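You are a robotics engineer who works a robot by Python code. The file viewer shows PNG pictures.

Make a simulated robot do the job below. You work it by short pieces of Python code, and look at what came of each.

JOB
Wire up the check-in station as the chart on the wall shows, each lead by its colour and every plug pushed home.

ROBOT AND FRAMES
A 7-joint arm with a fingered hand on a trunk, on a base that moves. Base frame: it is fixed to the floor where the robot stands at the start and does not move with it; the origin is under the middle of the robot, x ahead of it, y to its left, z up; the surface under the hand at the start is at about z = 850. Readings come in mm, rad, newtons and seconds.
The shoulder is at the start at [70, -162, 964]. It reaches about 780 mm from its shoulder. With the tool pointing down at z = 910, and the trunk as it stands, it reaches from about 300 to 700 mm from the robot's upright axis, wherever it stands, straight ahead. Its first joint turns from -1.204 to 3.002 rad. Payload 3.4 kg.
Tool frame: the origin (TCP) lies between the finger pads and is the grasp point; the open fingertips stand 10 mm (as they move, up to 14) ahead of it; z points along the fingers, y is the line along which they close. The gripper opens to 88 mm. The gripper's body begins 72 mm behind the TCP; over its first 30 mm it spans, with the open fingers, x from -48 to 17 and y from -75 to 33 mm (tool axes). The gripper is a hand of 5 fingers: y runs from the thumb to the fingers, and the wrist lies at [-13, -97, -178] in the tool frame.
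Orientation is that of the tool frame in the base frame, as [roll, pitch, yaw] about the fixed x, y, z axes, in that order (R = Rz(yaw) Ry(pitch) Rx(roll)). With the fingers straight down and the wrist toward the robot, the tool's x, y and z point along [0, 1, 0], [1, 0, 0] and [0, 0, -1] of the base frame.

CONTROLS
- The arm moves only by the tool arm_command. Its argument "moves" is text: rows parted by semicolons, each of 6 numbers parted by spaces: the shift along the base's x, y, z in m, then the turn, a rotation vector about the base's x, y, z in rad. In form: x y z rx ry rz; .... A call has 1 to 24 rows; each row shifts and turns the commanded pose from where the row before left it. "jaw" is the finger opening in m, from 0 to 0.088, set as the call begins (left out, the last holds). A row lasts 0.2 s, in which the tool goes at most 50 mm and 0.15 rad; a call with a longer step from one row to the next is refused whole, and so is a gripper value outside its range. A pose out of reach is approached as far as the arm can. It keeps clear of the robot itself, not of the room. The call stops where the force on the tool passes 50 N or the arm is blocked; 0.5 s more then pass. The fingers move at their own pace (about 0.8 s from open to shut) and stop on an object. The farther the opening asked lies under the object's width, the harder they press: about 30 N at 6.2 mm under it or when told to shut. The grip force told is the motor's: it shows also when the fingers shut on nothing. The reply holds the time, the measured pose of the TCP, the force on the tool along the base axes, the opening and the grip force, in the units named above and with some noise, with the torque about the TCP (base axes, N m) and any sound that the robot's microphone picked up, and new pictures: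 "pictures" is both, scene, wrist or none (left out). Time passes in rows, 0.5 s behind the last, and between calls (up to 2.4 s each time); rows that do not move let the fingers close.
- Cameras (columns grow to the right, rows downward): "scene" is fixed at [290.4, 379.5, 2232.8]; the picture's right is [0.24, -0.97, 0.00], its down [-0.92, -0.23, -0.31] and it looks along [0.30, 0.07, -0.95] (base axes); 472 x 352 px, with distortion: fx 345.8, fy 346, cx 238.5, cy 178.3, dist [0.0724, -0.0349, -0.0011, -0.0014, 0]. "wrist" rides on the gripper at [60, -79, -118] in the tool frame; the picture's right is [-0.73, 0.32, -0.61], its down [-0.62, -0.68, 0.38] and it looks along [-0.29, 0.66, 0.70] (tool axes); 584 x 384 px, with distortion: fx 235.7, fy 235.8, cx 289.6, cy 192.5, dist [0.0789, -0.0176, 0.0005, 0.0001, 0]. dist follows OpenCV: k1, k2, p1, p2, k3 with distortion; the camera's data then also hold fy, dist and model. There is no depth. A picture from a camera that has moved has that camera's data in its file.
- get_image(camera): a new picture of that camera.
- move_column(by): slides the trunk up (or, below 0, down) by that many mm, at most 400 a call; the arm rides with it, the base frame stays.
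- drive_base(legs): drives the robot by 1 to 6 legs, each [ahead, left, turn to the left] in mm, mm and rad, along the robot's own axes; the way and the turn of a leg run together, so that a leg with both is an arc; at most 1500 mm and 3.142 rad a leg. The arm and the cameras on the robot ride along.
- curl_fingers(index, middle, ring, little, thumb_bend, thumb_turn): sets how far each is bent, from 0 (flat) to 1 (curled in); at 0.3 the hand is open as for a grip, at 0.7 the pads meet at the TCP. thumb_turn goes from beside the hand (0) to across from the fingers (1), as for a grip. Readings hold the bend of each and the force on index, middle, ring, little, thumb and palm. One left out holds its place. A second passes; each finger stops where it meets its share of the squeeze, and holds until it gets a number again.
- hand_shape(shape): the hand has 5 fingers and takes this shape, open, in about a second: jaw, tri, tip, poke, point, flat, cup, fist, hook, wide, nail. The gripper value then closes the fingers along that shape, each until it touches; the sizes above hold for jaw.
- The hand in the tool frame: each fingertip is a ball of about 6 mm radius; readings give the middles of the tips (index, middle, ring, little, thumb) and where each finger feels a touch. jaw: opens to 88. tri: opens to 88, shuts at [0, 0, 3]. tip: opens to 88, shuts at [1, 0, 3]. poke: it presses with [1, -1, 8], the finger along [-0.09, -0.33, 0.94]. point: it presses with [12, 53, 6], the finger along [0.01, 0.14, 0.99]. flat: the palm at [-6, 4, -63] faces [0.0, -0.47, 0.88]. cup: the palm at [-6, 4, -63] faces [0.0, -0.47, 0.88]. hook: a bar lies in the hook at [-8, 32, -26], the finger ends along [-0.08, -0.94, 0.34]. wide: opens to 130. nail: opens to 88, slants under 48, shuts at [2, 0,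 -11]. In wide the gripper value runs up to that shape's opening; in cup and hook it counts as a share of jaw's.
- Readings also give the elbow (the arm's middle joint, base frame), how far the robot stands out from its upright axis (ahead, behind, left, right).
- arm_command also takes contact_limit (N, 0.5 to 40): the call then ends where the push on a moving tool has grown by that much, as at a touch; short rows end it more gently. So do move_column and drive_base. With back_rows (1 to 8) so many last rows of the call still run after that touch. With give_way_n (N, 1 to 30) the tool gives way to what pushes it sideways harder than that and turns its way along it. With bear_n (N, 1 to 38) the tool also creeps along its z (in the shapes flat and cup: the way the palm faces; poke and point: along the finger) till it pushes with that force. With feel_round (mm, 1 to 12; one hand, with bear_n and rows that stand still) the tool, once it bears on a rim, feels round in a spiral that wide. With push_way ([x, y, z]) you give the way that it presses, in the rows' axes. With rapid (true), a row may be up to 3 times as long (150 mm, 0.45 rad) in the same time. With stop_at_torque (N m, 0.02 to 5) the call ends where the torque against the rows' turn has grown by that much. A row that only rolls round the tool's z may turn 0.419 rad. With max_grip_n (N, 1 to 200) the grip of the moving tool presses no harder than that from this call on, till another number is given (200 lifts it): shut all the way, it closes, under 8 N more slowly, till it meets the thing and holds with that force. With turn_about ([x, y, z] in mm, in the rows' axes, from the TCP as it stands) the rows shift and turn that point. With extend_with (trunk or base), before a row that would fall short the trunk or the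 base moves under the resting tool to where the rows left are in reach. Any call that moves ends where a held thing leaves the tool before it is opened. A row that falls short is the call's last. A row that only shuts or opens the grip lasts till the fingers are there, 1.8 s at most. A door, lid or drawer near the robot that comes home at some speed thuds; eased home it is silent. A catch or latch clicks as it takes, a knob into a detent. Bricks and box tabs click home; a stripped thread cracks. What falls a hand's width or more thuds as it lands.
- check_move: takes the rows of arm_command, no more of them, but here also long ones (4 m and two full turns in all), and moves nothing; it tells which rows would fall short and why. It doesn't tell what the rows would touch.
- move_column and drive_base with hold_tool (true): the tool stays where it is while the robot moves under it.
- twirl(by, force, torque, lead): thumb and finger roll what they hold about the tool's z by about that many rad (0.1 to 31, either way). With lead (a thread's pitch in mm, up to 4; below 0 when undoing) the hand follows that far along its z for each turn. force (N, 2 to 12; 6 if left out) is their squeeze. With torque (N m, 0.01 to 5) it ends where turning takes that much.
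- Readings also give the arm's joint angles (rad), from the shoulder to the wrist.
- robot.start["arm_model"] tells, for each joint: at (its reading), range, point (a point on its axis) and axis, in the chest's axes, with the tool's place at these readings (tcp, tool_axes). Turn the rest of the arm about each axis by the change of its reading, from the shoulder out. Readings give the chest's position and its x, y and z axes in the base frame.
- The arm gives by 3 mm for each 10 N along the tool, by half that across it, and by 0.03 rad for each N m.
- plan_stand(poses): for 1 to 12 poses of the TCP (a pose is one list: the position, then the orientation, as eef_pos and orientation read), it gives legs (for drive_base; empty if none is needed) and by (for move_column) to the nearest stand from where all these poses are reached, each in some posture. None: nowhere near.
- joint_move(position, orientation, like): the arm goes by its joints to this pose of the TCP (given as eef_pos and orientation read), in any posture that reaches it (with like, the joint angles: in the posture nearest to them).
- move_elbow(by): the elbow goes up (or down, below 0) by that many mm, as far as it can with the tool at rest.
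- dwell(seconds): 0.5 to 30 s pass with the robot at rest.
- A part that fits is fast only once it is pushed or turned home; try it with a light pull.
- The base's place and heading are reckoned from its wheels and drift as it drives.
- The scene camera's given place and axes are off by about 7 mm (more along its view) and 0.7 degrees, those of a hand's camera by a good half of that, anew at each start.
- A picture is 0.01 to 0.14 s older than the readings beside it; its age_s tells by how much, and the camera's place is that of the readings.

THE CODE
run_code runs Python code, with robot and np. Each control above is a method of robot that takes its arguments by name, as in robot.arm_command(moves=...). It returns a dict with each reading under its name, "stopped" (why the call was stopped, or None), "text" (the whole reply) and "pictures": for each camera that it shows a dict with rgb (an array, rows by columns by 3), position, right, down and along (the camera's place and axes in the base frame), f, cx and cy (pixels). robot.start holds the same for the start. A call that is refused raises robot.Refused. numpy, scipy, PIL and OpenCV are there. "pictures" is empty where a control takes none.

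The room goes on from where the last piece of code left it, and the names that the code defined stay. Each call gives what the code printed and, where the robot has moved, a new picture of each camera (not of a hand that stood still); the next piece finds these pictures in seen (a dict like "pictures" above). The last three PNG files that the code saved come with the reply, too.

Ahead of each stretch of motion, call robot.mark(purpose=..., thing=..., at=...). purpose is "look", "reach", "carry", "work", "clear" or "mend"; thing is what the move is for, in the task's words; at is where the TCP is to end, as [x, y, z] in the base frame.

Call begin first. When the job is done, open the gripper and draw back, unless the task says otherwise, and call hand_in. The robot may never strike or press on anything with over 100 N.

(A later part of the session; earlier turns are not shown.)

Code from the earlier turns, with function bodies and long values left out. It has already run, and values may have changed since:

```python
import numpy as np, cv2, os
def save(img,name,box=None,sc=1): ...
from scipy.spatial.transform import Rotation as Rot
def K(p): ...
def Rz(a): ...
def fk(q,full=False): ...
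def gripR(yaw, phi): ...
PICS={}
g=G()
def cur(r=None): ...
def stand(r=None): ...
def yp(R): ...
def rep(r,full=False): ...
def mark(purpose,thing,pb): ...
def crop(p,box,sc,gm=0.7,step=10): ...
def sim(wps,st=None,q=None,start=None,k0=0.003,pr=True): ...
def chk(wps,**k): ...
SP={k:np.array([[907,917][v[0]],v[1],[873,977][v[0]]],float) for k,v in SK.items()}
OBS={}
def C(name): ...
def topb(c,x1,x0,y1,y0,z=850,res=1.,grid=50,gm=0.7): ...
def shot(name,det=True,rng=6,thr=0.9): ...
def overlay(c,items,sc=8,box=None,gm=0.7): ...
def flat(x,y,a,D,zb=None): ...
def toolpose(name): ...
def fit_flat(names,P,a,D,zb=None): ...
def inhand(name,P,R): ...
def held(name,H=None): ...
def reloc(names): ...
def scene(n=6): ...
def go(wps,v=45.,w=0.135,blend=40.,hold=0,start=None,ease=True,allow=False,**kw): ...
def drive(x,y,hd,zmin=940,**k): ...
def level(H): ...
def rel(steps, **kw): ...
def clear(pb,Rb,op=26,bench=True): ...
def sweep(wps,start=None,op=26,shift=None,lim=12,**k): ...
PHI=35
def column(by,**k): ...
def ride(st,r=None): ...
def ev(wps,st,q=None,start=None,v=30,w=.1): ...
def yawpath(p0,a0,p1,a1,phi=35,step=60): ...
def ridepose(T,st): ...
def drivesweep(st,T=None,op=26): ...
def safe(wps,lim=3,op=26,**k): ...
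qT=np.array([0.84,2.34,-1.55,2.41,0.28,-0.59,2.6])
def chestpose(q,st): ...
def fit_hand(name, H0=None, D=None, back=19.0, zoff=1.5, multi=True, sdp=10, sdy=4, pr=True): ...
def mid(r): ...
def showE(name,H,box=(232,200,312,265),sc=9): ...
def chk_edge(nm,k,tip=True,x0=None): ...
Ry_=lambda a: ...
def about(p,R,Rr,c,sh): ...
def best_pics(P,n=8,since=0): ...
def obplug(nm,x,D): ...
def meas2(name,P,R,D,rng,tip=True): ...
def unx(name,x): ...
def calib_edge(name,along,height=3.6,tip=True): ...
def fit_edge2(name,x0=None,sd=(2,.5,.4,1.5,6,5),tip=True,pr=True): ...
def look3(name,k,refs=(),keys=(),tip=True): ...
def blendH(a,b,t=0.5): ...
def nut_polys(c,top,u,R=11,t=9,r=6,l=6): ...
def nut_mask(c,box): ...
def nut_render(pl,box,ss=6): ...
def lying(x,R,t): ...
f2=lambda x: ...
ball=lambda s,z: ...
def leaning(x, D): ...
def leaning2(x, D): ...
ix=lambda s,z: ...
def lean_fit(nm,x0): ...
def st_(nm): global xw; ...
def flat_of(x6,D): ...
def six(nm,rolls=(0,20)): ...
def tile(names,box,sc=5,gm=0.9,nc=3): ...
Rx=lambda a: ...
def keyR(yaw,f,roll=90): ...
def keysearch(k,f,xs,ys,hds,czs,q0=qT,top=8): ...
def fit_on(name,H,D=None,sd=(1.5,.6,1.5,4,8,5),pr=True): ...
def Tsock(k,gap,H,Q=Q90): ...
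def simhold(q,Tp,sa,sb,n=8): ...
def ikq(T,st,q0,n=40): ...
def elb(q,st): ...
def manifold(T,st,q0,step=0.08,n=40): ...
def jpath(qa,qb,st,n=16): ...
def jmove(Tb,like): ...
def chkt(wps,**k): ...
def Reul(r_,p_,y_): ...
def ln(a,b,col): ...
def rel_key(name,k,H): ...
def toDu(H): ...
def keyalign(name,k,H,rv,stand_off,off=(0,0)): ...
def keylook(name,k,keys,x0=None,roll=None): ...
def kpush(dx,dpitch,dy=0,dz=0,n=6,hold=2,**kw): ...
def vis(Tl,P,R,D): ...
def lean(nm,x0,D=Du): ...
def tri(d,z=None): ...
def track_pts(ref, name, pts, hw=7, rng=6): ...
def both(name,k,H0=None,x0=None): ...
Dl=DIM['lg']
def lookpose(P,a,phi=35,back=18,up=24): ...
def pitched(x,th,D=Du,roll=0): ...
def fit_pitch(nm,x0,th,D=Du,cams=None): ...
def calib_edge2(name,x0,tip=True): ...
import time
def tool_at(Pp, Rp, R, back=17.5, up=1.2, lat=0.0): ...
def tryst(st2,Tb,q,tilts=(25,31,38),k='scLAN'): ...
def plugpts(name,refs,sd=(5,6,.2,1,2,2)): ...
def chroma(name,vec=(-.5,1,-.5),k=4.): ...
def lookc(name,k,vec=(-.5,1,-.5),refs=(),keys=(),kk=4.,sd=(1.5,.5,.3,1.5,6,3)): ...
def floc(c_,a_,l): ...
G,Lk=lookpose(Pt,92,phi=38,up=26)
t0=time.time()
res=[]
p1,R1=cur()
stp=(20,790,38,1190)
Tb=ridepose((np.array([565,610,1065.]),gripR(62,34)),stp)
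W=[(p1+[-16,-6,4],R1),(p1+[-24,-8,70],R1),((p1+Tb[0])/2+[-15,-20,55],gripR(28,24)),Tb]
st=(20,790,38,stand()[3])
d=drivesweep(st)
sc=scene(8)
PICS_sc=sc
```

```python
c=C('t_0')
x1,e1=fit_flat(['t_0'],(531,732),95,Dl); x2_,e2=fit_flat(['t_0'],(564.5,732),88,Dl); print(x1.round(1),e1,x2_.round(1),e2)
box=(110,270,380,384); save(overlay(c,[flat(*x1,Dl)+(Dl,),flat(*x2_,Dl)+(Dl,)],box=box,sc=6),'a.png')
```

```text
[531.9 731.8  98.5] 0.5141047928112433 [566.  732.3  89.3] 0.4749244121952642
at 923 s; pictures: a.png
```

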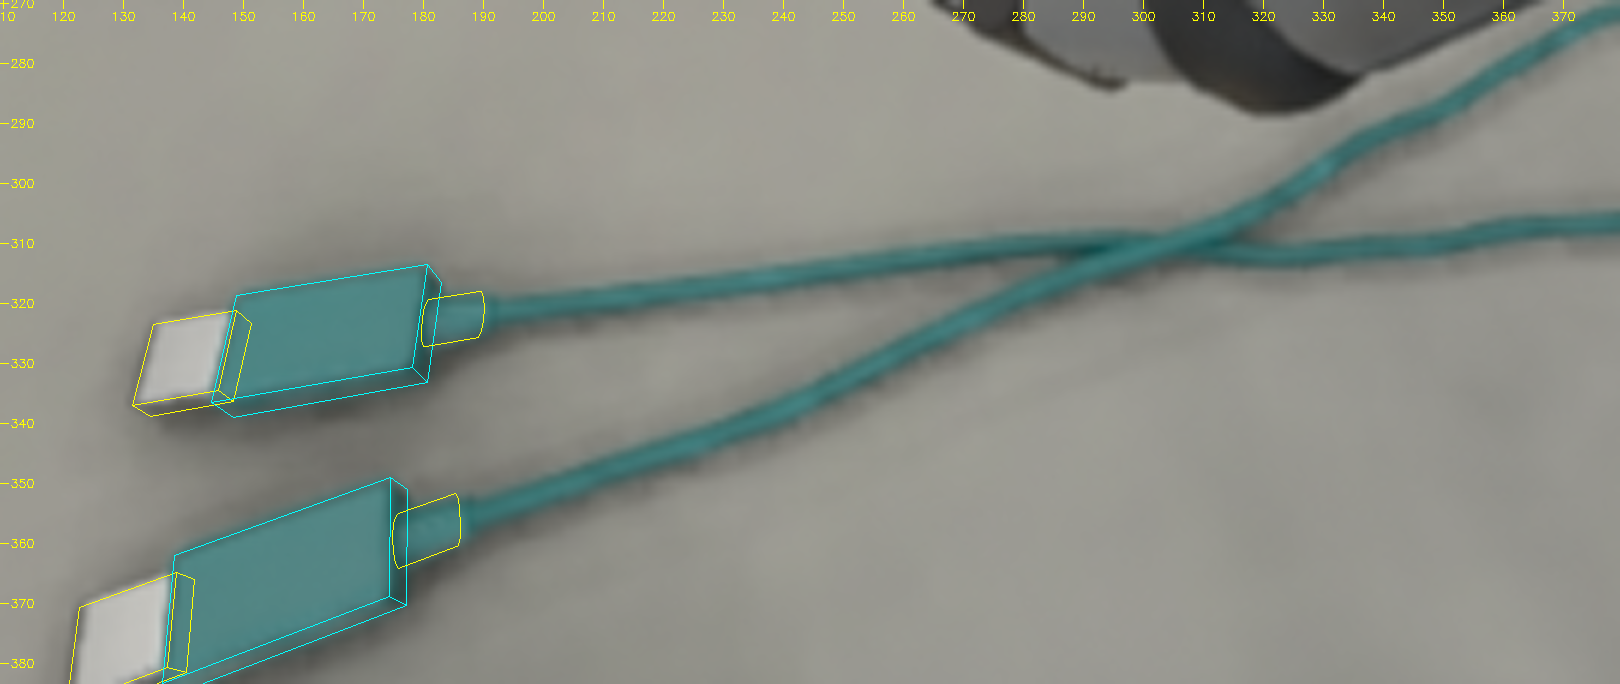

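```python
Pp,Rp=flat(*x1,Dl); Rg=gripR(x1[2]-2.5,38); G=(tool_at(Pp,Rp,Rg,back=18,up=3.0,lat=1.5),Rg); print(G[0].round(1))
Lk=(G[0]+[0,0,20]+Rp@np.array([-3,4,0]),Rg)
W=[(Lk[0]+[4,-25,55],gripR(88,37)),Lk]; sim(W+[G]); safe(W+[G],op=24)
mark('reach','teal lead, first plug',G[0])
go(W,v=35,hold=1,pictures='none')
shot('t_1',det=False); c=C('t_1')
x1,e1=fit_flat(['t_1'],x1[:2],x1[2],Dl); x2_,e2=fit_flat(['t_1'],x2_[:2],x2_[2],Dl); print(x1.round(1),e1,x2_.round(1),e2,g.r['fingertips'])
box=(225,180,330,280); save(overlay(c,[flat(*x1,Dl)+(Dl,),flat(*x2_,Dl)+(Dl,)],box=box,sc=8),'a.png')
```

```text
[534.6 711.9 861.2]
   [535. 683. 936.] err 0.0 marg 0.25 [ 1.06  1.96 -1.74  2.19  0.08 -0.25  2.34] elbow [ 292.  417. 1231.] low 1231.0
   [531. 708. 881.] err 0.0 marg 0.33 [ 1.43  1.82 -2.18  2.05 -0.19 -0.17  2.45] elbow [ 317.  426. 1182.] low 1182.0
   [535. 712. 861.] err 0.0 marg 0.15 [ 1.65  1.79 -2.41  1.99 -0.31 -0.17  2.54] elbow [ 324.  431. 1166.] low 1166.0
   clearance: all over 12
t 925.2 tcp [530.4 712.  881.1] yaw/tilt/roll [96.0, 37.8, 0.1] F [ 0.7  0.3 -0.1] w 22.3 gf 0.1 q [ 1.4   1.82 -2.15  2.08 -0.2  -0.2   2.45] stop: None
     joints allow a turn about the tool's z of: [2.967, -0.349]
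     stops so far: 1, the hardest at 54 N
[532.1 731.8  98.9] 0.5579576633668032 [566.1 732.5  92. ] 0.5395942653275688 [[0.3, 17.8, 4.2], [-6.8, -2.8, -38.9], [-20.6, -6.4, -46.1], [-31.5, -6.6, -52.4], [-0.3, -18.6, 3.5]]
at 925 s; pictures: scene, wrist, a.png
```

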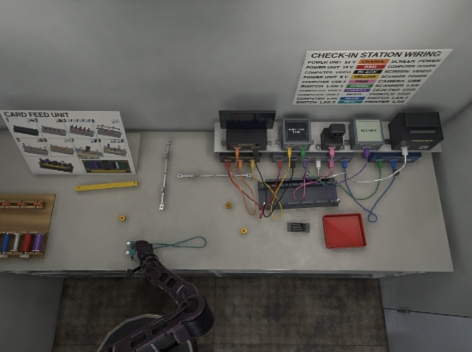

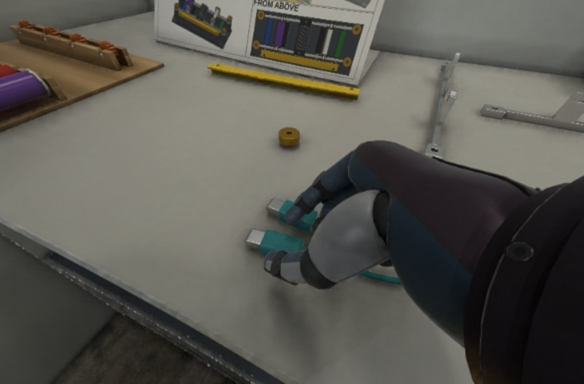

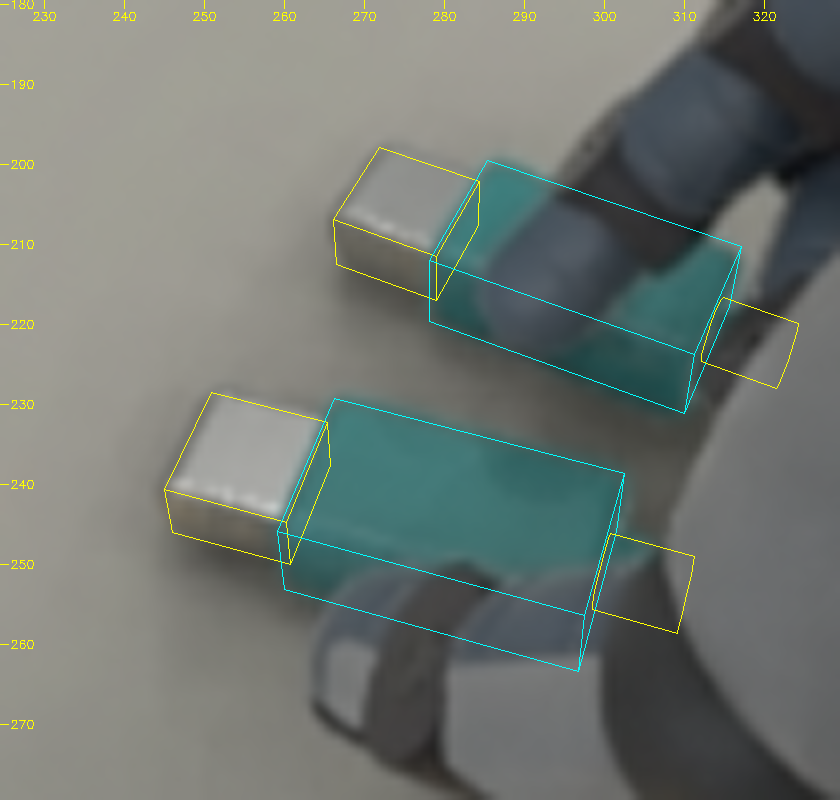

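```python
Pp,Rp=flat(*x1,Dl); Rg=gripR(x1[2]-2.5,38); G=(tool_at(Pp,Rp,Rg,back=18,up=3.2,lat=3.0),Rg); t0=toolpose('t_1'); print(G[0].round(1))
r=go([(G[0]+[0,0,10],G[1]),G],v=10,blend=4,start=t0,hold=1,pictures='none')
print(r['finger forces'],r.get('touch'))
shot('t_2',det=False); c=C('t_2'); x1b,e1=fit_flat(['t_2'],x1[:2],x1[2],Dl); P_,R_=flat(*x1b,Dl)
p_,Rt=toolpose('t_2'); ft=np.array(g.r['fingertips']); print(x1b.round(1),'index',(R_.T@(p_+Rt@ft[0]-P_)).round(1),'thumb',(R_.T@(p_+Rt@ft[4]-P_)).round(1),p_.round(1))
box=(225,180,330,270); save(overlay(c,[flat(*x1b,Dl)+(Dl,),flat(*x2_,Dl)+(Dl,)],box=box,sc=8),'a.png')
```

```text
[533.5 711.6 861.4]
t 926.2 tcp [533.5 710.9 863.4] yaw/tilt/roll [96.0, 37.8, 0.1] F [ 1.  -0.2  0.8] w 22.3 gf 0.1 q [ 1.59  1.8  -2.37  2.02 -0.3  -0.19  2.53] stop: None
     joints allow a turn about the tool's z of: [3.142, 0.0]
     stops so far: 1, the hardest at 54 N
[0.1, 0.1, 0.0, 0.0, 0.0, 0.0] None
[532.6 731.8  99.7] index [-19.4 -15.6   3.1] thumb [-18.   20.8   3.3] [533.9 710.5 862.5]
at 926 s; pictures: scene, wrist, a.png
```

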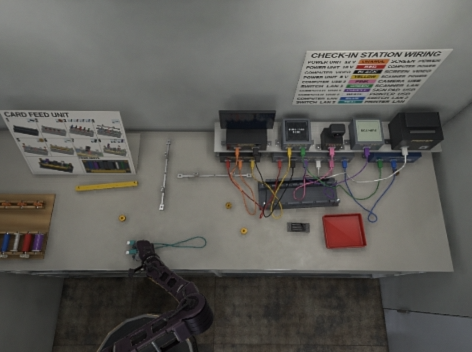

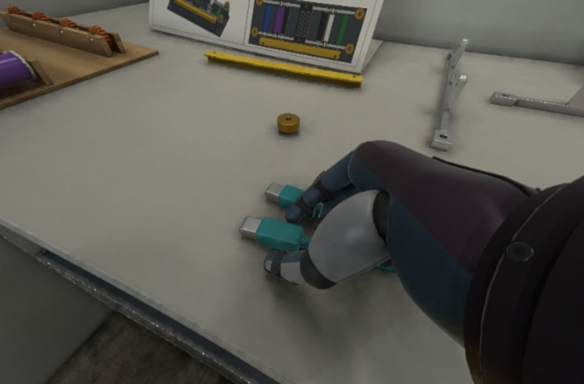

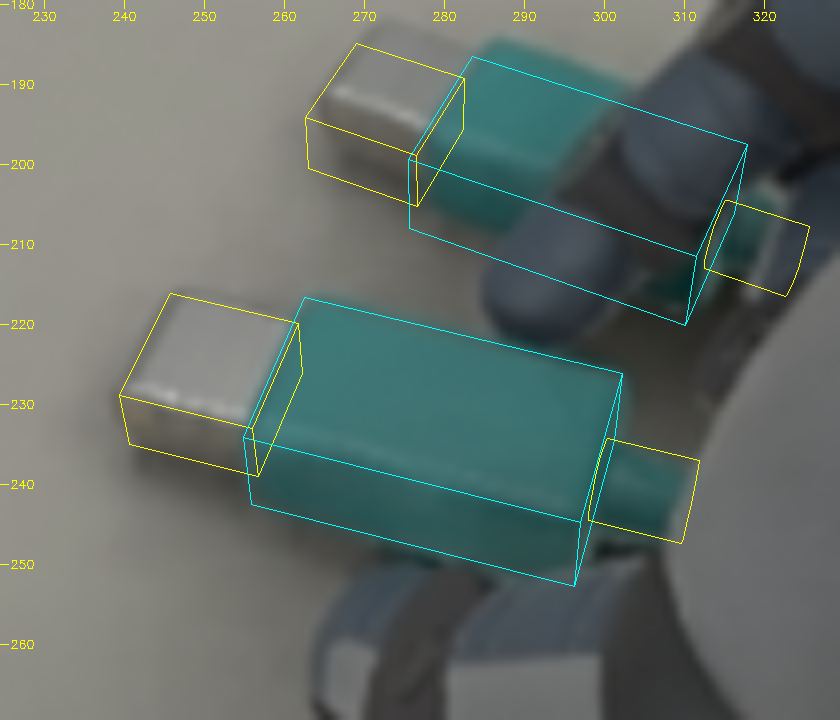

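```python
rel([(0.4,0.3,-1.0)],pictures='none')
r=rep(robot.arm_command(moves='0 0 0 0 0 0',jaw=0.0,max_grip_n=7,pictures='none')); print('   ',r['finger forces'],r['fingertips'][0],r['fingertips'][4])
r=rep(robot.arm_command(moves='0 0 0 0 0 0',jaw=0.0,max_grip_n=12,pictures='none')); print('   ',r['finger forces'],r['fingertips'][0],r['fingertips'][4])
g.D=Dl; g.n=12
shot('t_3',det=False); c=C('t_3')
x3,e=fit_flat(['t_3'],x1b[:2],x1b[2],Dl); print(x3.round(1),e)
H=inhand('t_3',*flat(*x3,Dl)); m_=mid(PICS['t_3']['r'])[0]; pin=H[1].T@(m_-H[0]); e_=Rot.from_matrix(gripR(0,PHI)@H[1]).as_euler('xyz',degrees=True); print('flat:',pin.round(1),e_.round(1))
H=fit_hand('t_3',H,multi=False,sdp=3); g.H=g.H0=level(H)
box=(230,195,320,270); save(np.hstack([overlay(c,[flat(*x3,Dl)+(Dl,)],box=box,sc=9),crop(c,box,9)]),'a.png')
```

```text
t 926.7 tcp [532.5 711.  860.8] yaw/tilt/roll [96.0, 37.8, 0.1] F [-0.8 -1.4  0.6] w 22.2 gf 0.1 q [ 1.61  1.8  -2.38  2.02 -0.31 -0.19  2.54] stop: None
     touch: [[-2.5, 27.7, -6.4], -, -, -, -]
     joints allow a turn about the tool's z of: [3.142, 0.0]
     stops so far: 1, the hardest at 54 N
    [1.4, 0.1, 0.0, 0.0, 0.1, 0.0] [1.7, 18.4, 4.3] [-0.3, -18.6, 3.5]
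t 928.1 tcp [532.6 711.3 860.4] yaw/tilt/roll [96.0, 37.8, 0.1] F [0.2 0.6 0.1] w 11.9 gf 6.8 q [ 1.61  1.8  -2.38  2.02 -0.31 -0.19  2.54] stop: None
     mean force: [-0.02, -0.18, 0.19]
     touch: [[1.3, 6.9, 2.9], -, -, -, [1.2, -9.0, 1.8]]
     joints allow a turn about the tool's z of: [3.142, 0.0]
     stops so far: 1, the hardest at 54 N
    [6.8, 0.0, 0.0, 0.1, 6.8, 0.1] [1.1, 11.5, 2.9] [-0.3, -13.4, 2.8]
t 928.8 tcp [532.6 711.3 860.4] yaw/tilt/roll [96.0, 37.8, 0.1] F [-0.2 -0.2 -0.4] w 9.8 gf 12.2 q [ 1.61  1.8  -2.38  2.02 -0.31 -0.19  2.54] stop: None
     mean force: [0.1, 0.07, -0.08]
     touch: [[3.0, 8.0, 3.3], -, -, -, [0.8, -7.4, 2.6]]
     joints allow a turn about the tool's z of: [3.142, 0.0]
     stops so far: 1, the hardest at 54 N
    [11.5, 0.0, 0.0, 0.0, 11.8, 0.0] [4.2, 10.7, 3.6] [-0.5, -11.9, 1.7]
[529.8 731.7 102.2] 1.0185743076214924
flat: [-17.4   0.6   2.5] [0.2 2.8 6.1]
   hand: pinch in plug [-18.1   0.1   2.8] rpy [-5.5 11.5  8.6] line 12.3 rms 0.61
at 929 s; pictures: scene, wrist, a.png
```

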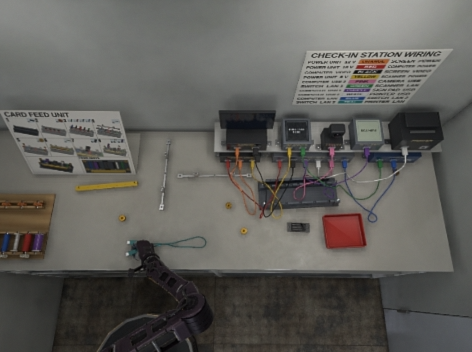

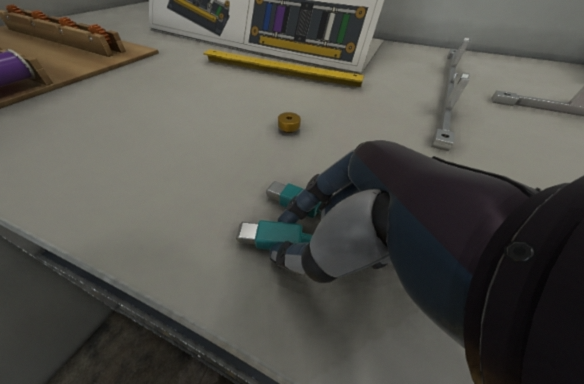

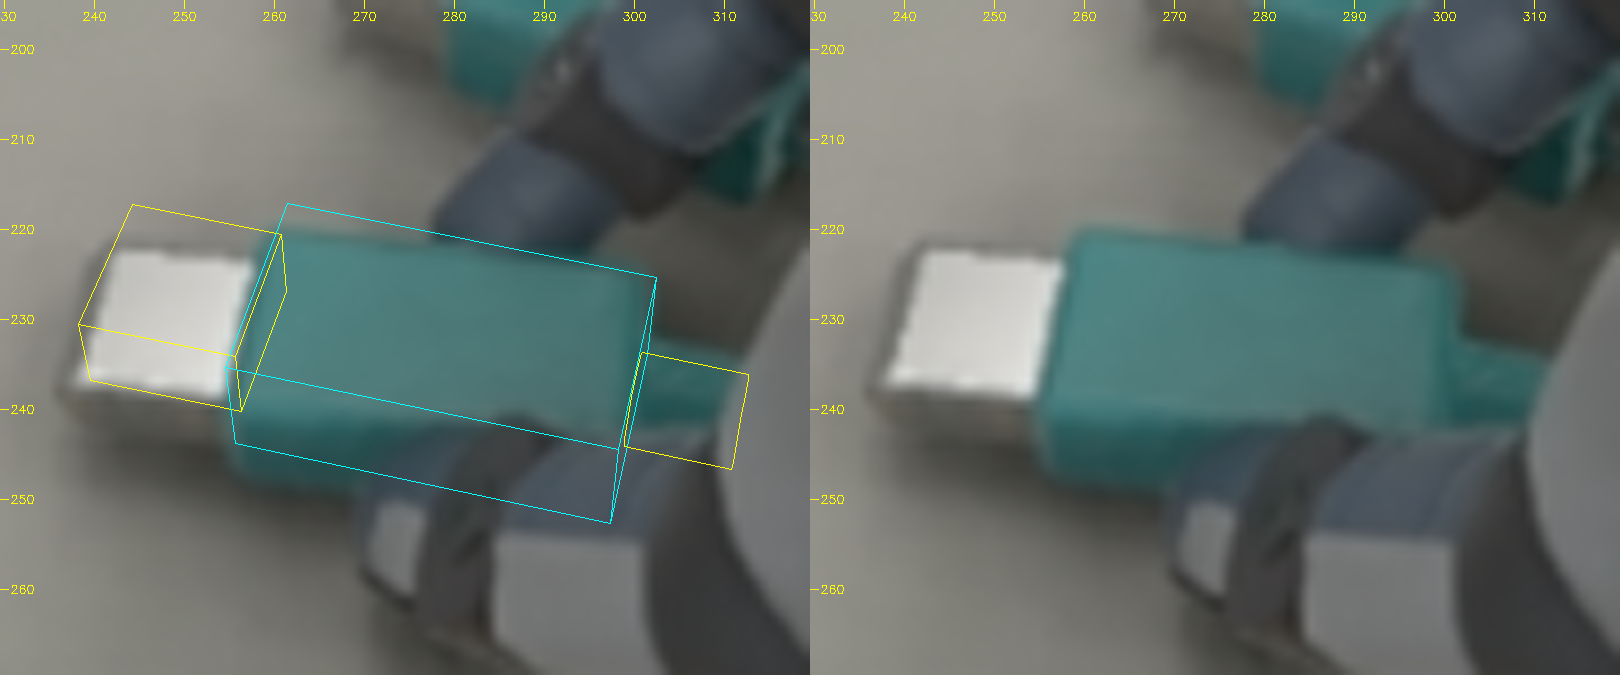

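```python
r=rep(robot.arm_command(moves='0 0 0 0 0 0; 0 0 0 0 0 0; 0 0 0 0 0 0',jaw=0.0,max_grip_n=10.5,pictures='none')); print('   ',r['finger forces'],r['fingertips'][0],r['fingertips'][4])
shot('t_4',det=False); c=C('t_4')
x3,e=fit_flat(['t_4'],x3[:2],x3[2],Dl); print(x3.round(1),e)
H=inhand('t_4',*flat(*x3,Dl)); m_=mid(PICS['t_4']['r'])[0]; pin=H[1].T@(m_-H[0]); e_=Rot.from_matrix(gripR(0,PHI)@H[1]).as_euler('xyz',degrees=True); print('flat:',pin.round(1),e_.round(1))
H=fit_hand('t_4',H,multi=False,sdp=3); g.H=g.H0=level(H)
save(np.hstack([overlay(c,[flat(*x3,Dl)+(Dl,)],box=box,sc=9),overlay(c,[held('t_4',H)+(Dl,)],box=box,sc=9)]),'a.png')
```

```text
t 929.6 tcp [532.6 711.2 860.3] yaw/tilt/roll [96.0, 37.8, 0.1] F [-0.1  0.7 -0.1] w 9.8 gf 10.9 q [ 1.61  1.8  -2.38  2.02 -0.31 -0.19  2.54] stop: None
     mean force: [-0.12, -0.02, 0.44]
     touch: [[4.5, 7.6, 3.6], -, -, -, [2.2, -8.1, 2.6]]
     joints allow a turn about the tool's z of: [3.142, 0.0]
     stops so far: 1, the hardest at 54 N
    [10.9, 0.1, 0.0, 0.0, 10.9, 0.0] [4.2, 10.7, 3.6] [0.4, -12.0, 2.8]
[527.6 732.2 106.9] 0.6621227880940924
flat: [-17.8   0.3   2.3] [ 0.5  2.8 10.8]
   hand: pinch in plug [-18.2   0.4   2.3] rpy [-3.6  9.9  6.1] line 8.9 rms 0.59
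at 930 s; pictures: scene, wrist, a.png
```

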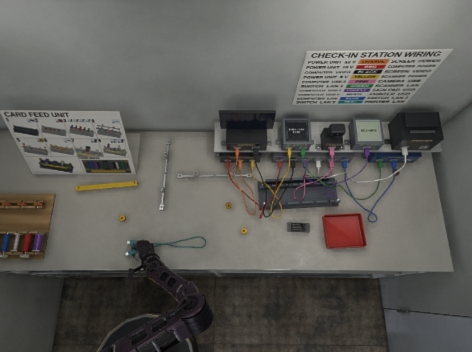

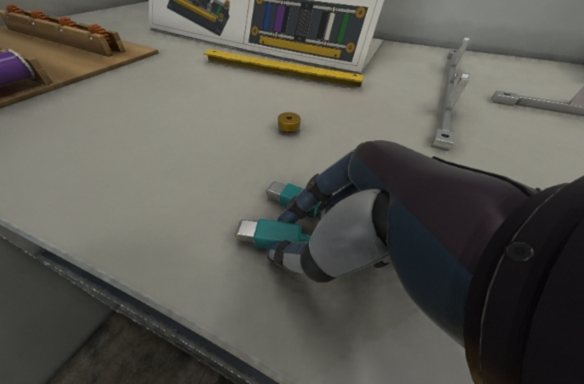

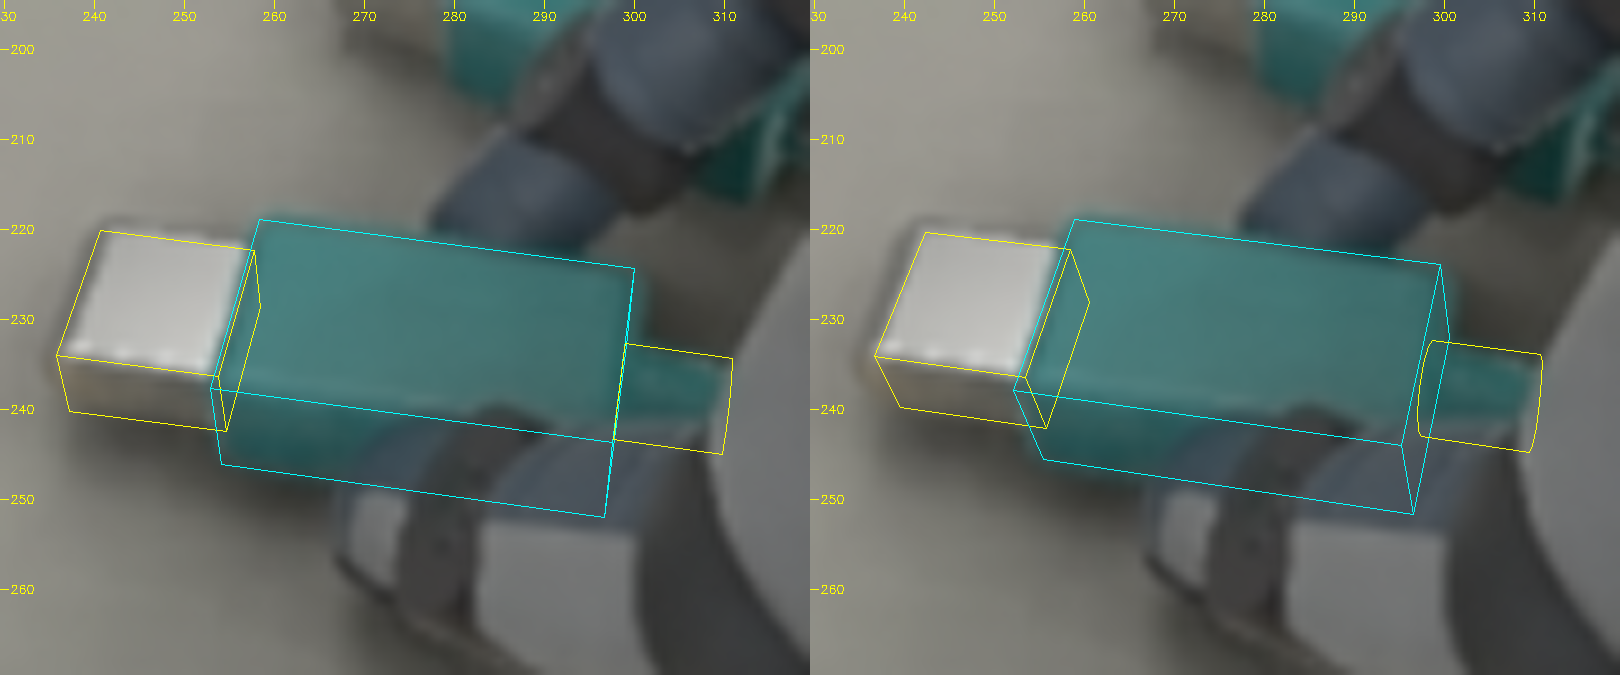

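```python
TV=(-1,.5,.5)
def xof(name,P,R):
    H=inhand(name,P,R); m_=mid(PICS[name]['r'])[0]
    return np.r_[H[1].T@(m_-H[0]),Rot.from_matrix(gripR(0,PHI)@H[1]).as_euler('xyz',degrees=True)]
xj,e=fit_flat(['t_1','t_2'],x1b[:2],x1b[2],Dl); print(xj.round(1),x1b.round(1),x1.round(1))
n2=chroma('t_2',TV,3.); x0=xof('t_2',*flat(*x1b,Dl)); print(x0.round(1))
Hc=calib_edge2(n2,x0,tip=False); ims=[showE(n2,Hc,sc=7)]
g.x_cal=np.array([-18,0.2,2.3,-1,0,0.])
for nm in ('t_3','t_4'):
    n_=chroma(nm,TV,3.); Hc=fit_edge2(n_,x0=[-18,0.3,2.3,-2,5,9],sd=(1.5,.5,.6,3,6,4),tip=False); ims.append(showE(n_,Hc,sc=7))
    P,R=held(nm,Hc); print('   ',P.round(1),Rot.from_matrix(R).as_euler('xyz',degrees=True).round(1))
save(np.hstack(ims),'a.png')
```

```text
[532.4 731.8  99.7] [532.6 731.8  99.7] [532.1 731.8  98.9]
[-18.7   2.6   3.2   0.2   2.9   3.6]
   edge t_2_c 36 [-19.1   2.6   3.2   0.2   2.9   3.6] +- [0.1 0.  0.  0.1 0.1 0.1] med 0.72 px
   edge2 t_3_c 22 [-17.9  -0.2   2.6  -1.3   1.2  14. ] +- [0.1 0.4 0.6 2.7 2.1 1.2] med 0.07 px
    [526.6 731.3 856.7] [ -2.   -1.5 110.1]
   edge2 t_4_c 24 [-18.1   0.2   2.   -1.8   3.   10.9] +- [0.2 0.4 0.5 2.5 2.2 1.2] med 0.08 px
    [527.5 732.4 856.4] [ -2.3   0.3 107. ]
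at 930 s; pictures: a.png
```

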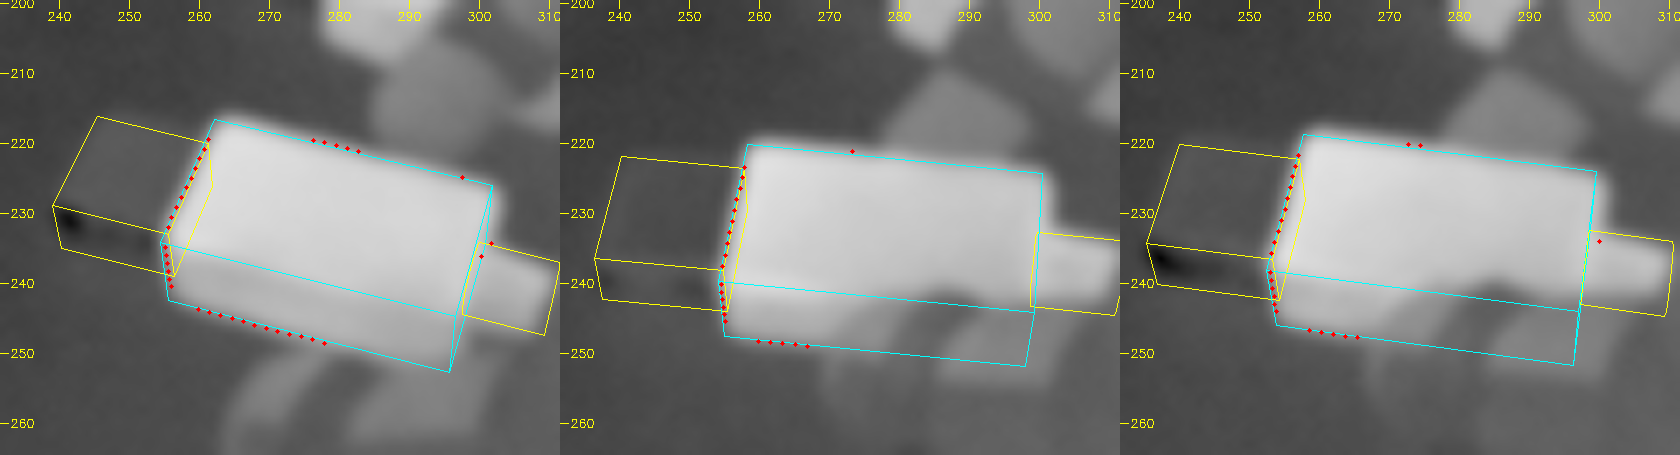

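```python
TV=(-1,1.2,-.2)
n4=chroma('t_4',TV,3.); Hc=calib_edge2(n4,[-18.1,0.2,2.1,-1.0,3.0,10.8],tip=False); g.H=g.H0=Hc
p1,R1=cur(); yb=stand()[1]
W=[(p1+[3,-6,60],gripR(93,38)),(np.array([568,570,1020.]),gripR(55,40)),(np.array([592,yb-390,1070.]),gripR(12,42))]
q,mm,ww=sim(W); safe(W,op=14)
stL=(185,5,38,1190)
for tilt in (27,33,39):
  for ya in (-3,-14):
    T=(SP['LAN3']+[-20,0,3],gripR(ya,tilt)); s=chestpose(q,stL)
    o=ev([(T[0]+[-70,0,90],T[1]),(T[0]+[-25,0,5],T[1]),T],stL,q=q,start=s)
    print(tilt,ya,'e%.0f m%.2f'%(max(a[0] for a in o),min(a[1] for a in o)),o[-1][3].round(2),{a:round(float(v[0])) for a,v in clear(*T,14).items() if v[0]<18})
mark('carry','teal plug to SWITCH LAN 3',SP['LAN3']+[-20,0,3])
go(W,v=40,w=0.12,pictures='none')
print(g.r['finger forces'],g.r['fingertips'][0],g.r['fingertips'][4])
shot('t_5',det=False); Hc=fit_edge2(chroma('t_5',TV,3.),sd=(1.5,.5,.4,2,6,5),tip=False)
sc=scene(4); save(topb(sc,760,430,820,100,res=0.55,z=855),'a.png'); save(showE('t_5',Hc),'b.png')
```

```text
edge t_4_c 21 [-18.1   0.2   2.1  -1.    3.   10.8] +- [0.1 0.  0.  0.1 0.1 0.1] med 0.03 px
   [536. 705. 920.] err 0.0 marg 0.16 [ 1.11  1.88 -1.81  2.14  0.02 -0.21  2.35] elbow [ 310.  424. 1214.] low 1167.0
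   [ 568.  570. 1020.] err 0.0 marg 0.28 [ 0.96  2.23 -1.52  2.23  0.39 -0.47  2.49] elbow [ 226.  411. 1287.] low 1214.0
   [ 592.  395. 1070.] err 0.0 marg 0.25 [ 0.9   2.3  -1.41  1.98  0.72 -0.8   2.65] elbow [ 215.  418. 1309.] low 1287.0
   clearance: all over 12
27 -3 e0 m0.27 [ 0.72  1.45 -1.26  1.    0.89 -0.99  2.41] {'switch': 11, 'printer': 12, 'nut1': 18}
27 -14 e0 m0.09 [ 0.74  1.36 -1.15  0.87  0.86 -1.16  2.45] {'switch': 9, 'printer': -4, 'p_prUSB': 12}
33 -3 e0 m0.26 [ 0.8   1.49 -1.43  1.09  0.8  -0.92  2.63] {'switch': 11, 'nut1': 18}
33 -14 e0 m0.12 [ 0.79  1.41 -1.32  0.98  0.82 -1.1   2.66] {'switch': 9, 'printer': 10}
39 -3 e0 m0.06 [ 0.92  1.51 -1.64  1.16  0.68 -0.87  2.86] {'switch': 11}
39 -14 e0 m0.04 [ 0.87  1.43 -1.49  1.07  0.75 -1.06  2.87] {'switch': 9, 'p_LAN2': 17}
t 933.3 tcp [ 591.6  395.2 1072. ] yaw/tilt/roll [12.5, 42.1, -0.2] F [-0.   0.5 -0.3] w 10.2 gf 10.8 q [ 0.94  2.31 -1.41  2.    0.72 -0.83  2.62] stop: None
     touch: [[0.5, 6.8, 2.8], -, -, -, [-0.1, -8.6, 2.1]]
     joints allow a turn about the tool's z of: [2.269, -2.967]
     stops so far: 1, the hardest at 54 N
[9.8, 0.0, 0.0, 0.0, 9.9, 0.0] [0.4, 10.4, 3.3] [0.0, -13.3, 2.3]
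   edge2 t_5_c 21 [-18.    0.6   2.   -0.9   2.7   3.4] +- [0.2 0.4 0.4 1.8 2.3 1.3] med 0.06 px
at 934 s; pictures: scene, wrist, a.png, b.png
```

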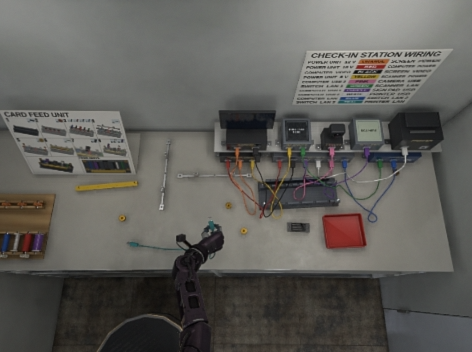

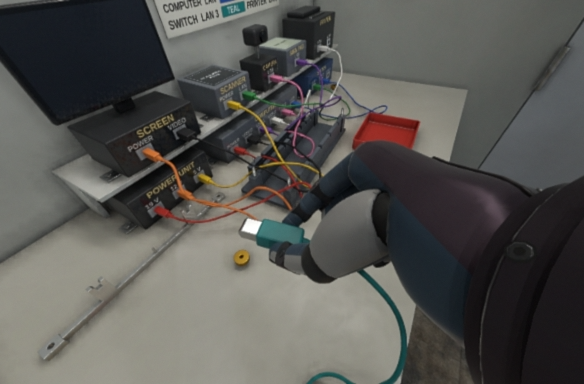

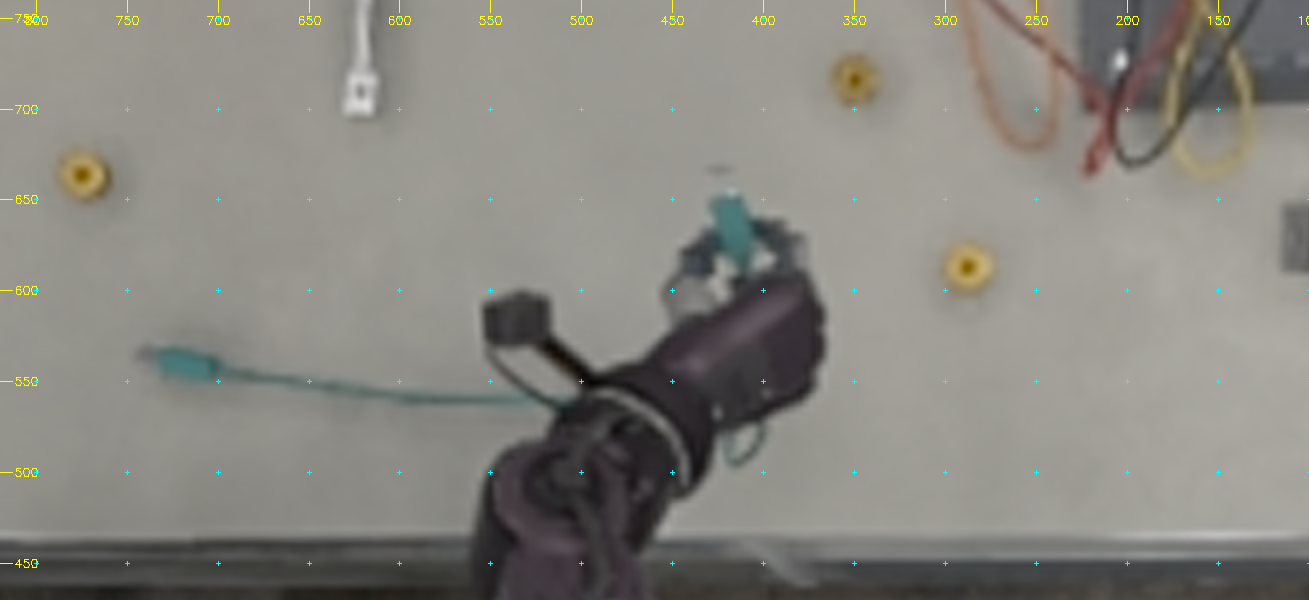

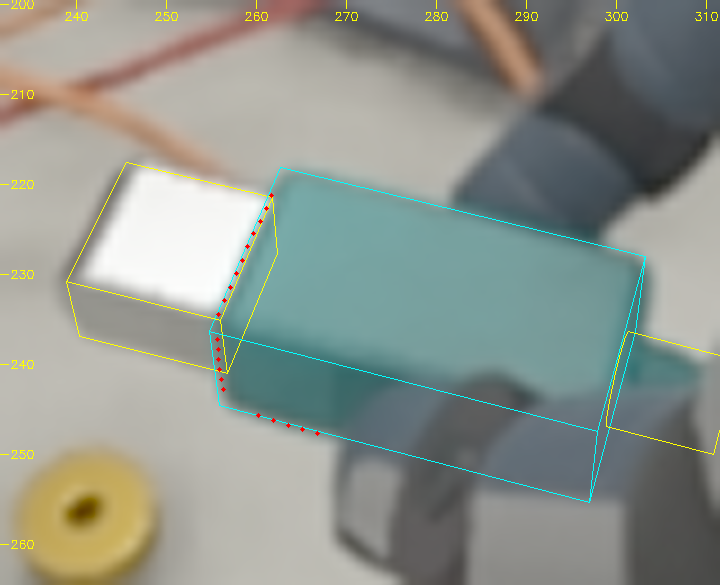

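```python
sc=scene(8)
save(np.hstack([topb(sc,600,520,770,670,res=0.15,z=855,grid=20),topb(PICS_sc,600,520,770,670,res=0.15,z=855,grid=20)]),'a.png')
save(crop(C('t_5'),(280,250,450,384),6),'b.png')
```

```text
at 934 s; pictures: a.png, b.png
```

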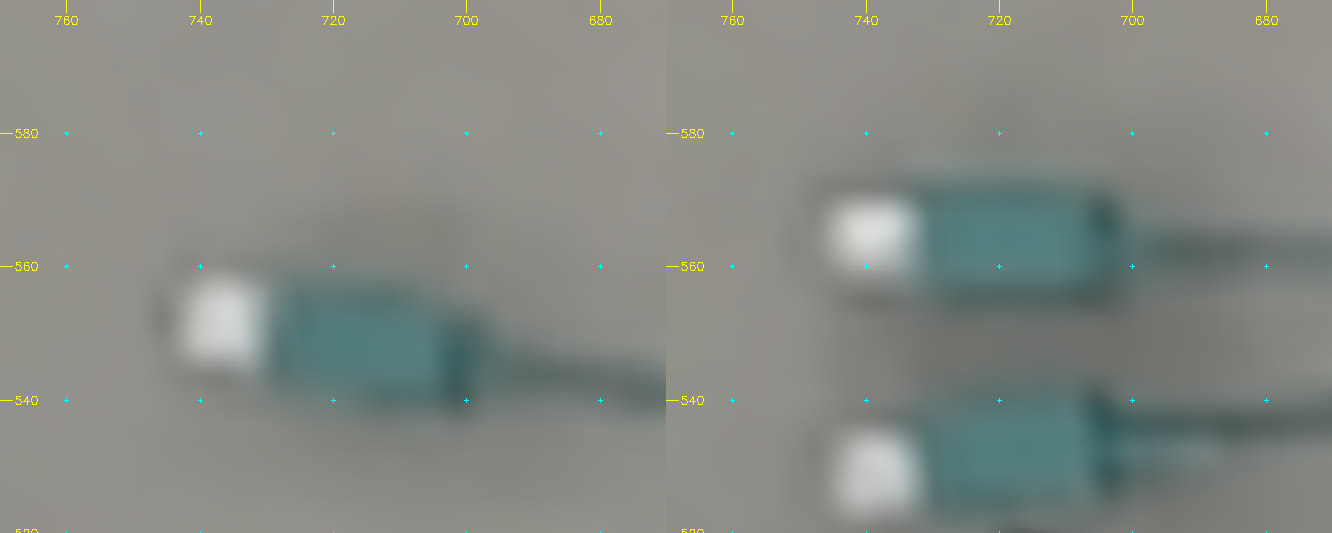

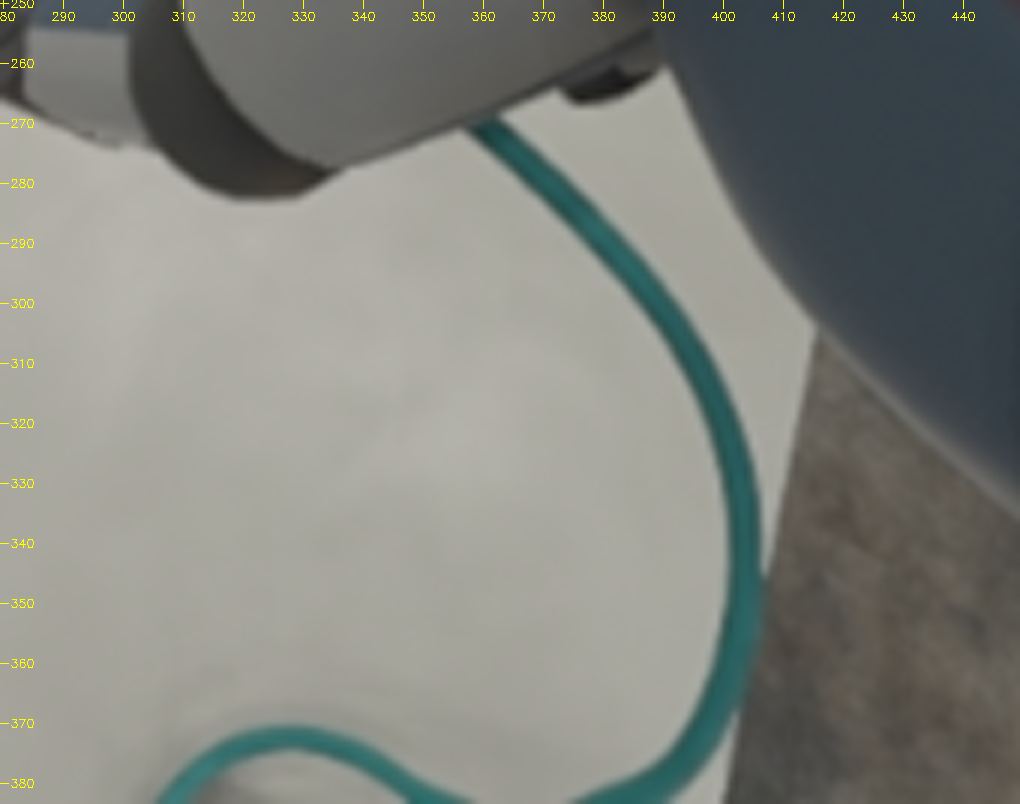

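```python
column(130)
st=(20,230,38,stand()[3]); d=drivesweep(st,op=14); assert d>30
drive(*st[:3])
print(g.r['finger forces'],g.r['fingertips'][0],g.r['fingertips'][4])
shot('t_6',rng=14); Hc=fit_edge2(chroma('t_6',TV,3.),sd=(1.5,.5,.4,2,6,5),tip=False)
sc=scene(6); save(topb(sc,760,430,420,-300,res=0.55,z=855),'a.png')
```

```text
t 936.7 tcp [ 593.7  394.5 1199.5] yaw/tilt/roll [12.5, 42.1, -0.2] F [ 0.8  0.9 -0.9] w 9.9 gf 10.5 q [ 0.95  2.31 -1.42  2.01  0.71 -0.83  2.62] stop: None
     touch: [[-0.1, 8.3, 2.8], -, -, -, [-0.3, -7.9, 3.0]]
     stops so far: 1, the hardest at 54 N
   drive: clearance (294, 'f_pinFL', 0, [594.0, 224.0, 1200.0]) base x max 20 hand [[594.0, 394.0, 1200.0], [594.0, 96.0, 1200.0], [594.0, -160.0, 1200.0]]
t 940.4 tcp [ 583.2 -166.  1201.2] yaw/tilt/roll [12.1, 41.9, -0.2] F [ 0.1 -0.9 -0.5] w 9.9 gf 10.7 q [ 0.95  2.31 -1.42  2.01  0.71 -0.83  2.62] stop: None
     touch: [[0.0, 8.4, 3.5], -, -, -, [0.8, -8.1, 3.2]]
     stops so far: 1, the hardest at 54 N
   stand [  15.5  228.3   37.5 1321.1]
[9.9, 0.0, 0.0, 0.0, 10.1, 0.0] [0.4, 10.4, 3.3] [0.1, -12.1, 2.3]
t_6  USB2(-5.2,-7.0|0.36) USB3(-5.0,-5.5|0.23) cLAN(-4.0,10.0|0.57) LAN1(-5.0,0.2|0.60) LAN2(-5.8,0.5|0.54) LAN3(-6.5,-0.5|0.87) cam(-4.0,10.5|0.40) sign(-4.5,11.0|0.66) prUSB(-5.0,10.0|0.29) prLAN(-5.8,0.0|0.97)
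   edge2 t_6_c 21 [-18.5   0.2   2.1   0.2   1.7   2.6] +- [0.2 0.3 0.4 2.2 2.3 1.3] med 0.10 px
at 941 s; pictures: scene, wrist, a.png
```

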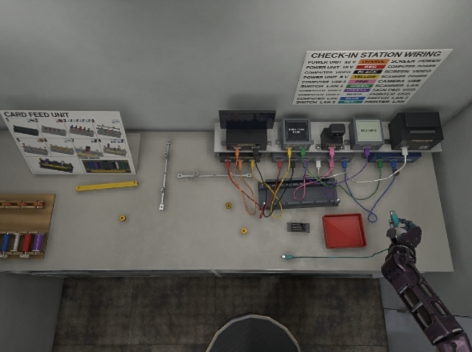

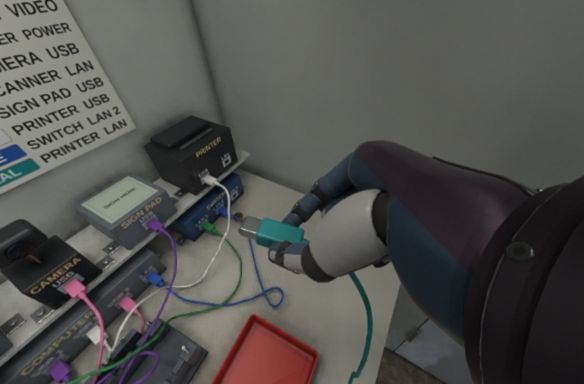

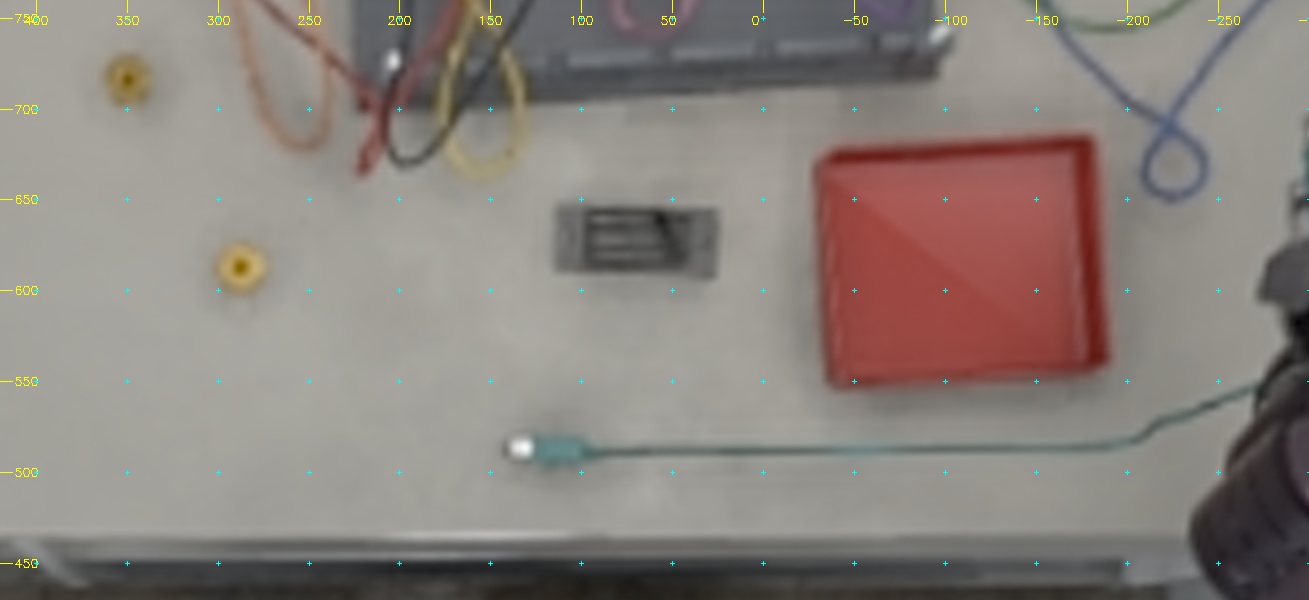

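```python
print(OBS['t_6'].keys()); reloc(['t_6']); print(stand(),cur()[0].round())
s=stand(); st=(s[0]-2,s[1]+(-392-cur()[0][1]),s[2],s[3]); d=drivesweep(st,op=14); assert d>30
drive(*st[:3])
column(1192-stand()[3])
sc=scene(4); im1=topb(sc,900,430,100,-500,res=0.7,z=855)
st=(183,8,37,stand()[3]); d=drivesweep(st,op=14); print(ride(st)[0].round())
save(im1,'a.png')
```

```text
dict_keys(['prLAN'])
   odo 2.93 [13.4  0.2  0. ] rms 0.15
(np.float64(13.65975753641706), np.float64(231.07297675329025), np.float64(37.66112631732506), 1321.1) [ 583. -161. 1201.]
   drive: clearance (111, 'rwall', 6, [581.0, -392.0, 1201.0]) base x max 14 hand [[583.0, -161.0, 1201.0], [581.0, -286.0, 1201.0], [581.0, -392.0, 1201.0]]
t 943.6 tcp [ 585.2 -385.5 1200.2] yaw/tilt/roll [12.4, 42.0, -0.2] F [ 0.6 -0.   0.8] w 9.9 gf 10.7 q [ 0.95  2.31 -1.42  2.01  0.71 -0.83  2.62] stop: None
     touch: [[-0.5, 7.8, 2.8], -, -, -, [0.6, -8.2, 3.3]]
     stops so far: 1, the hardest at 54 N
   stand [  17.6    5.9   38.2 1321.4]
t 945.8 tcp [ 584.  -386.3 1072.5] yaw/tilt/roll [12.4, 42.0, -0.2] F [0.5 0.3 0.8] w 9.9 gf 10.1 q [ 0.95  2.31 -1.42  2.01  0.71 -0.83  2.62] stop: None
     touch: [[0.0, 8.6, 3.7], -, -, -, [0.9, -8.1, 3.6]]
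     stops so far: 1, the hardest at 54 N
   drive: clearance (108, 'rwall', 6, [741.0, -396.0, 1072.0]) base x max 183 hand [[584.0, -386.0, 1072.0], [668.0, -391.0, 1072.0], [741.0, -396.0, 1072.0]]
[ 741. -396. 1072.]
at 946 s; pictures: scene, wrist, a.png
```

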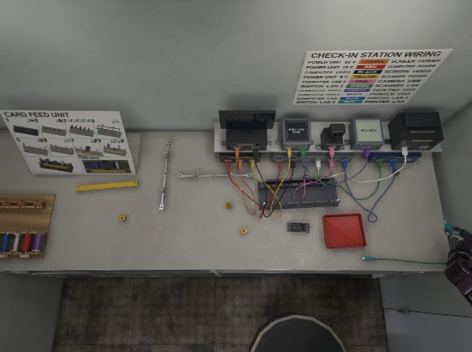

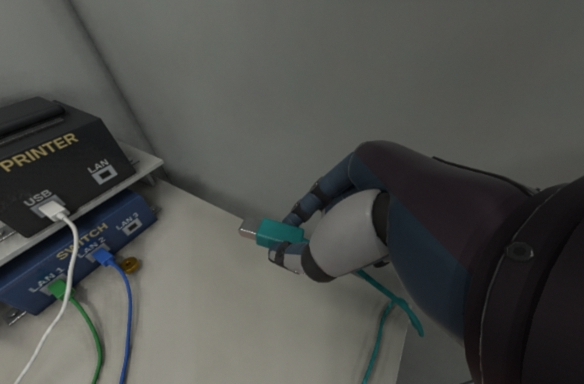

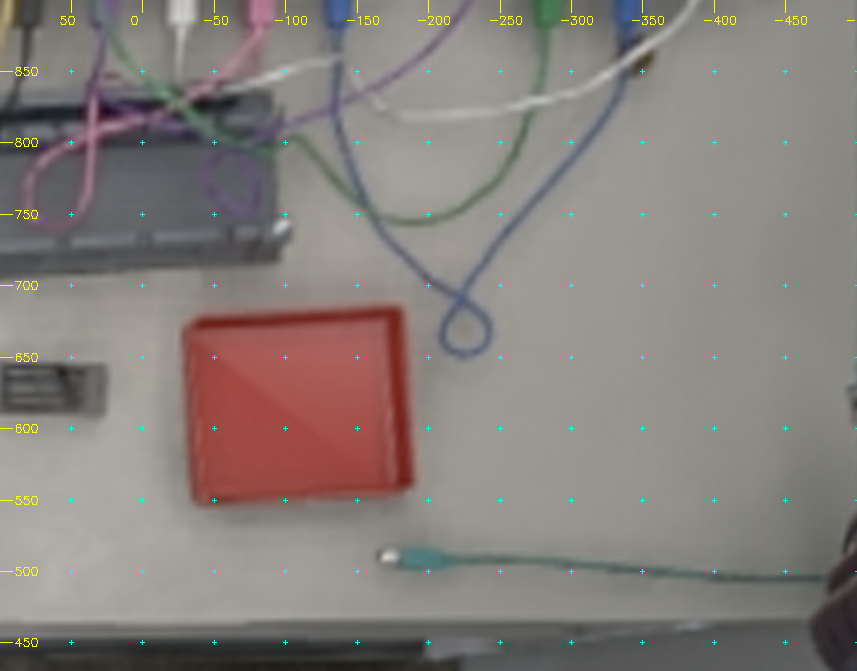

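```python
shot('t_7',rng=10)
save(np.hstack([crop(C('t_6'),(320,260,440,384),6,),crop(C('t_7'),(330,260,450,384),6)]),'a.png')
save(crop(sc,(350,205,472,300),9),'b.png')
```

```text
t_7  LAN1(2.0,-8.2|0.23) LAN2(2.8,-2.2|0.57) LAN3(2.2,-2.5|0.98) prUSB(2.8,-7.0|0.33) prLAN(2.2,-2.0|0.98)
at 946 s; pictures: a.png, b.png
```

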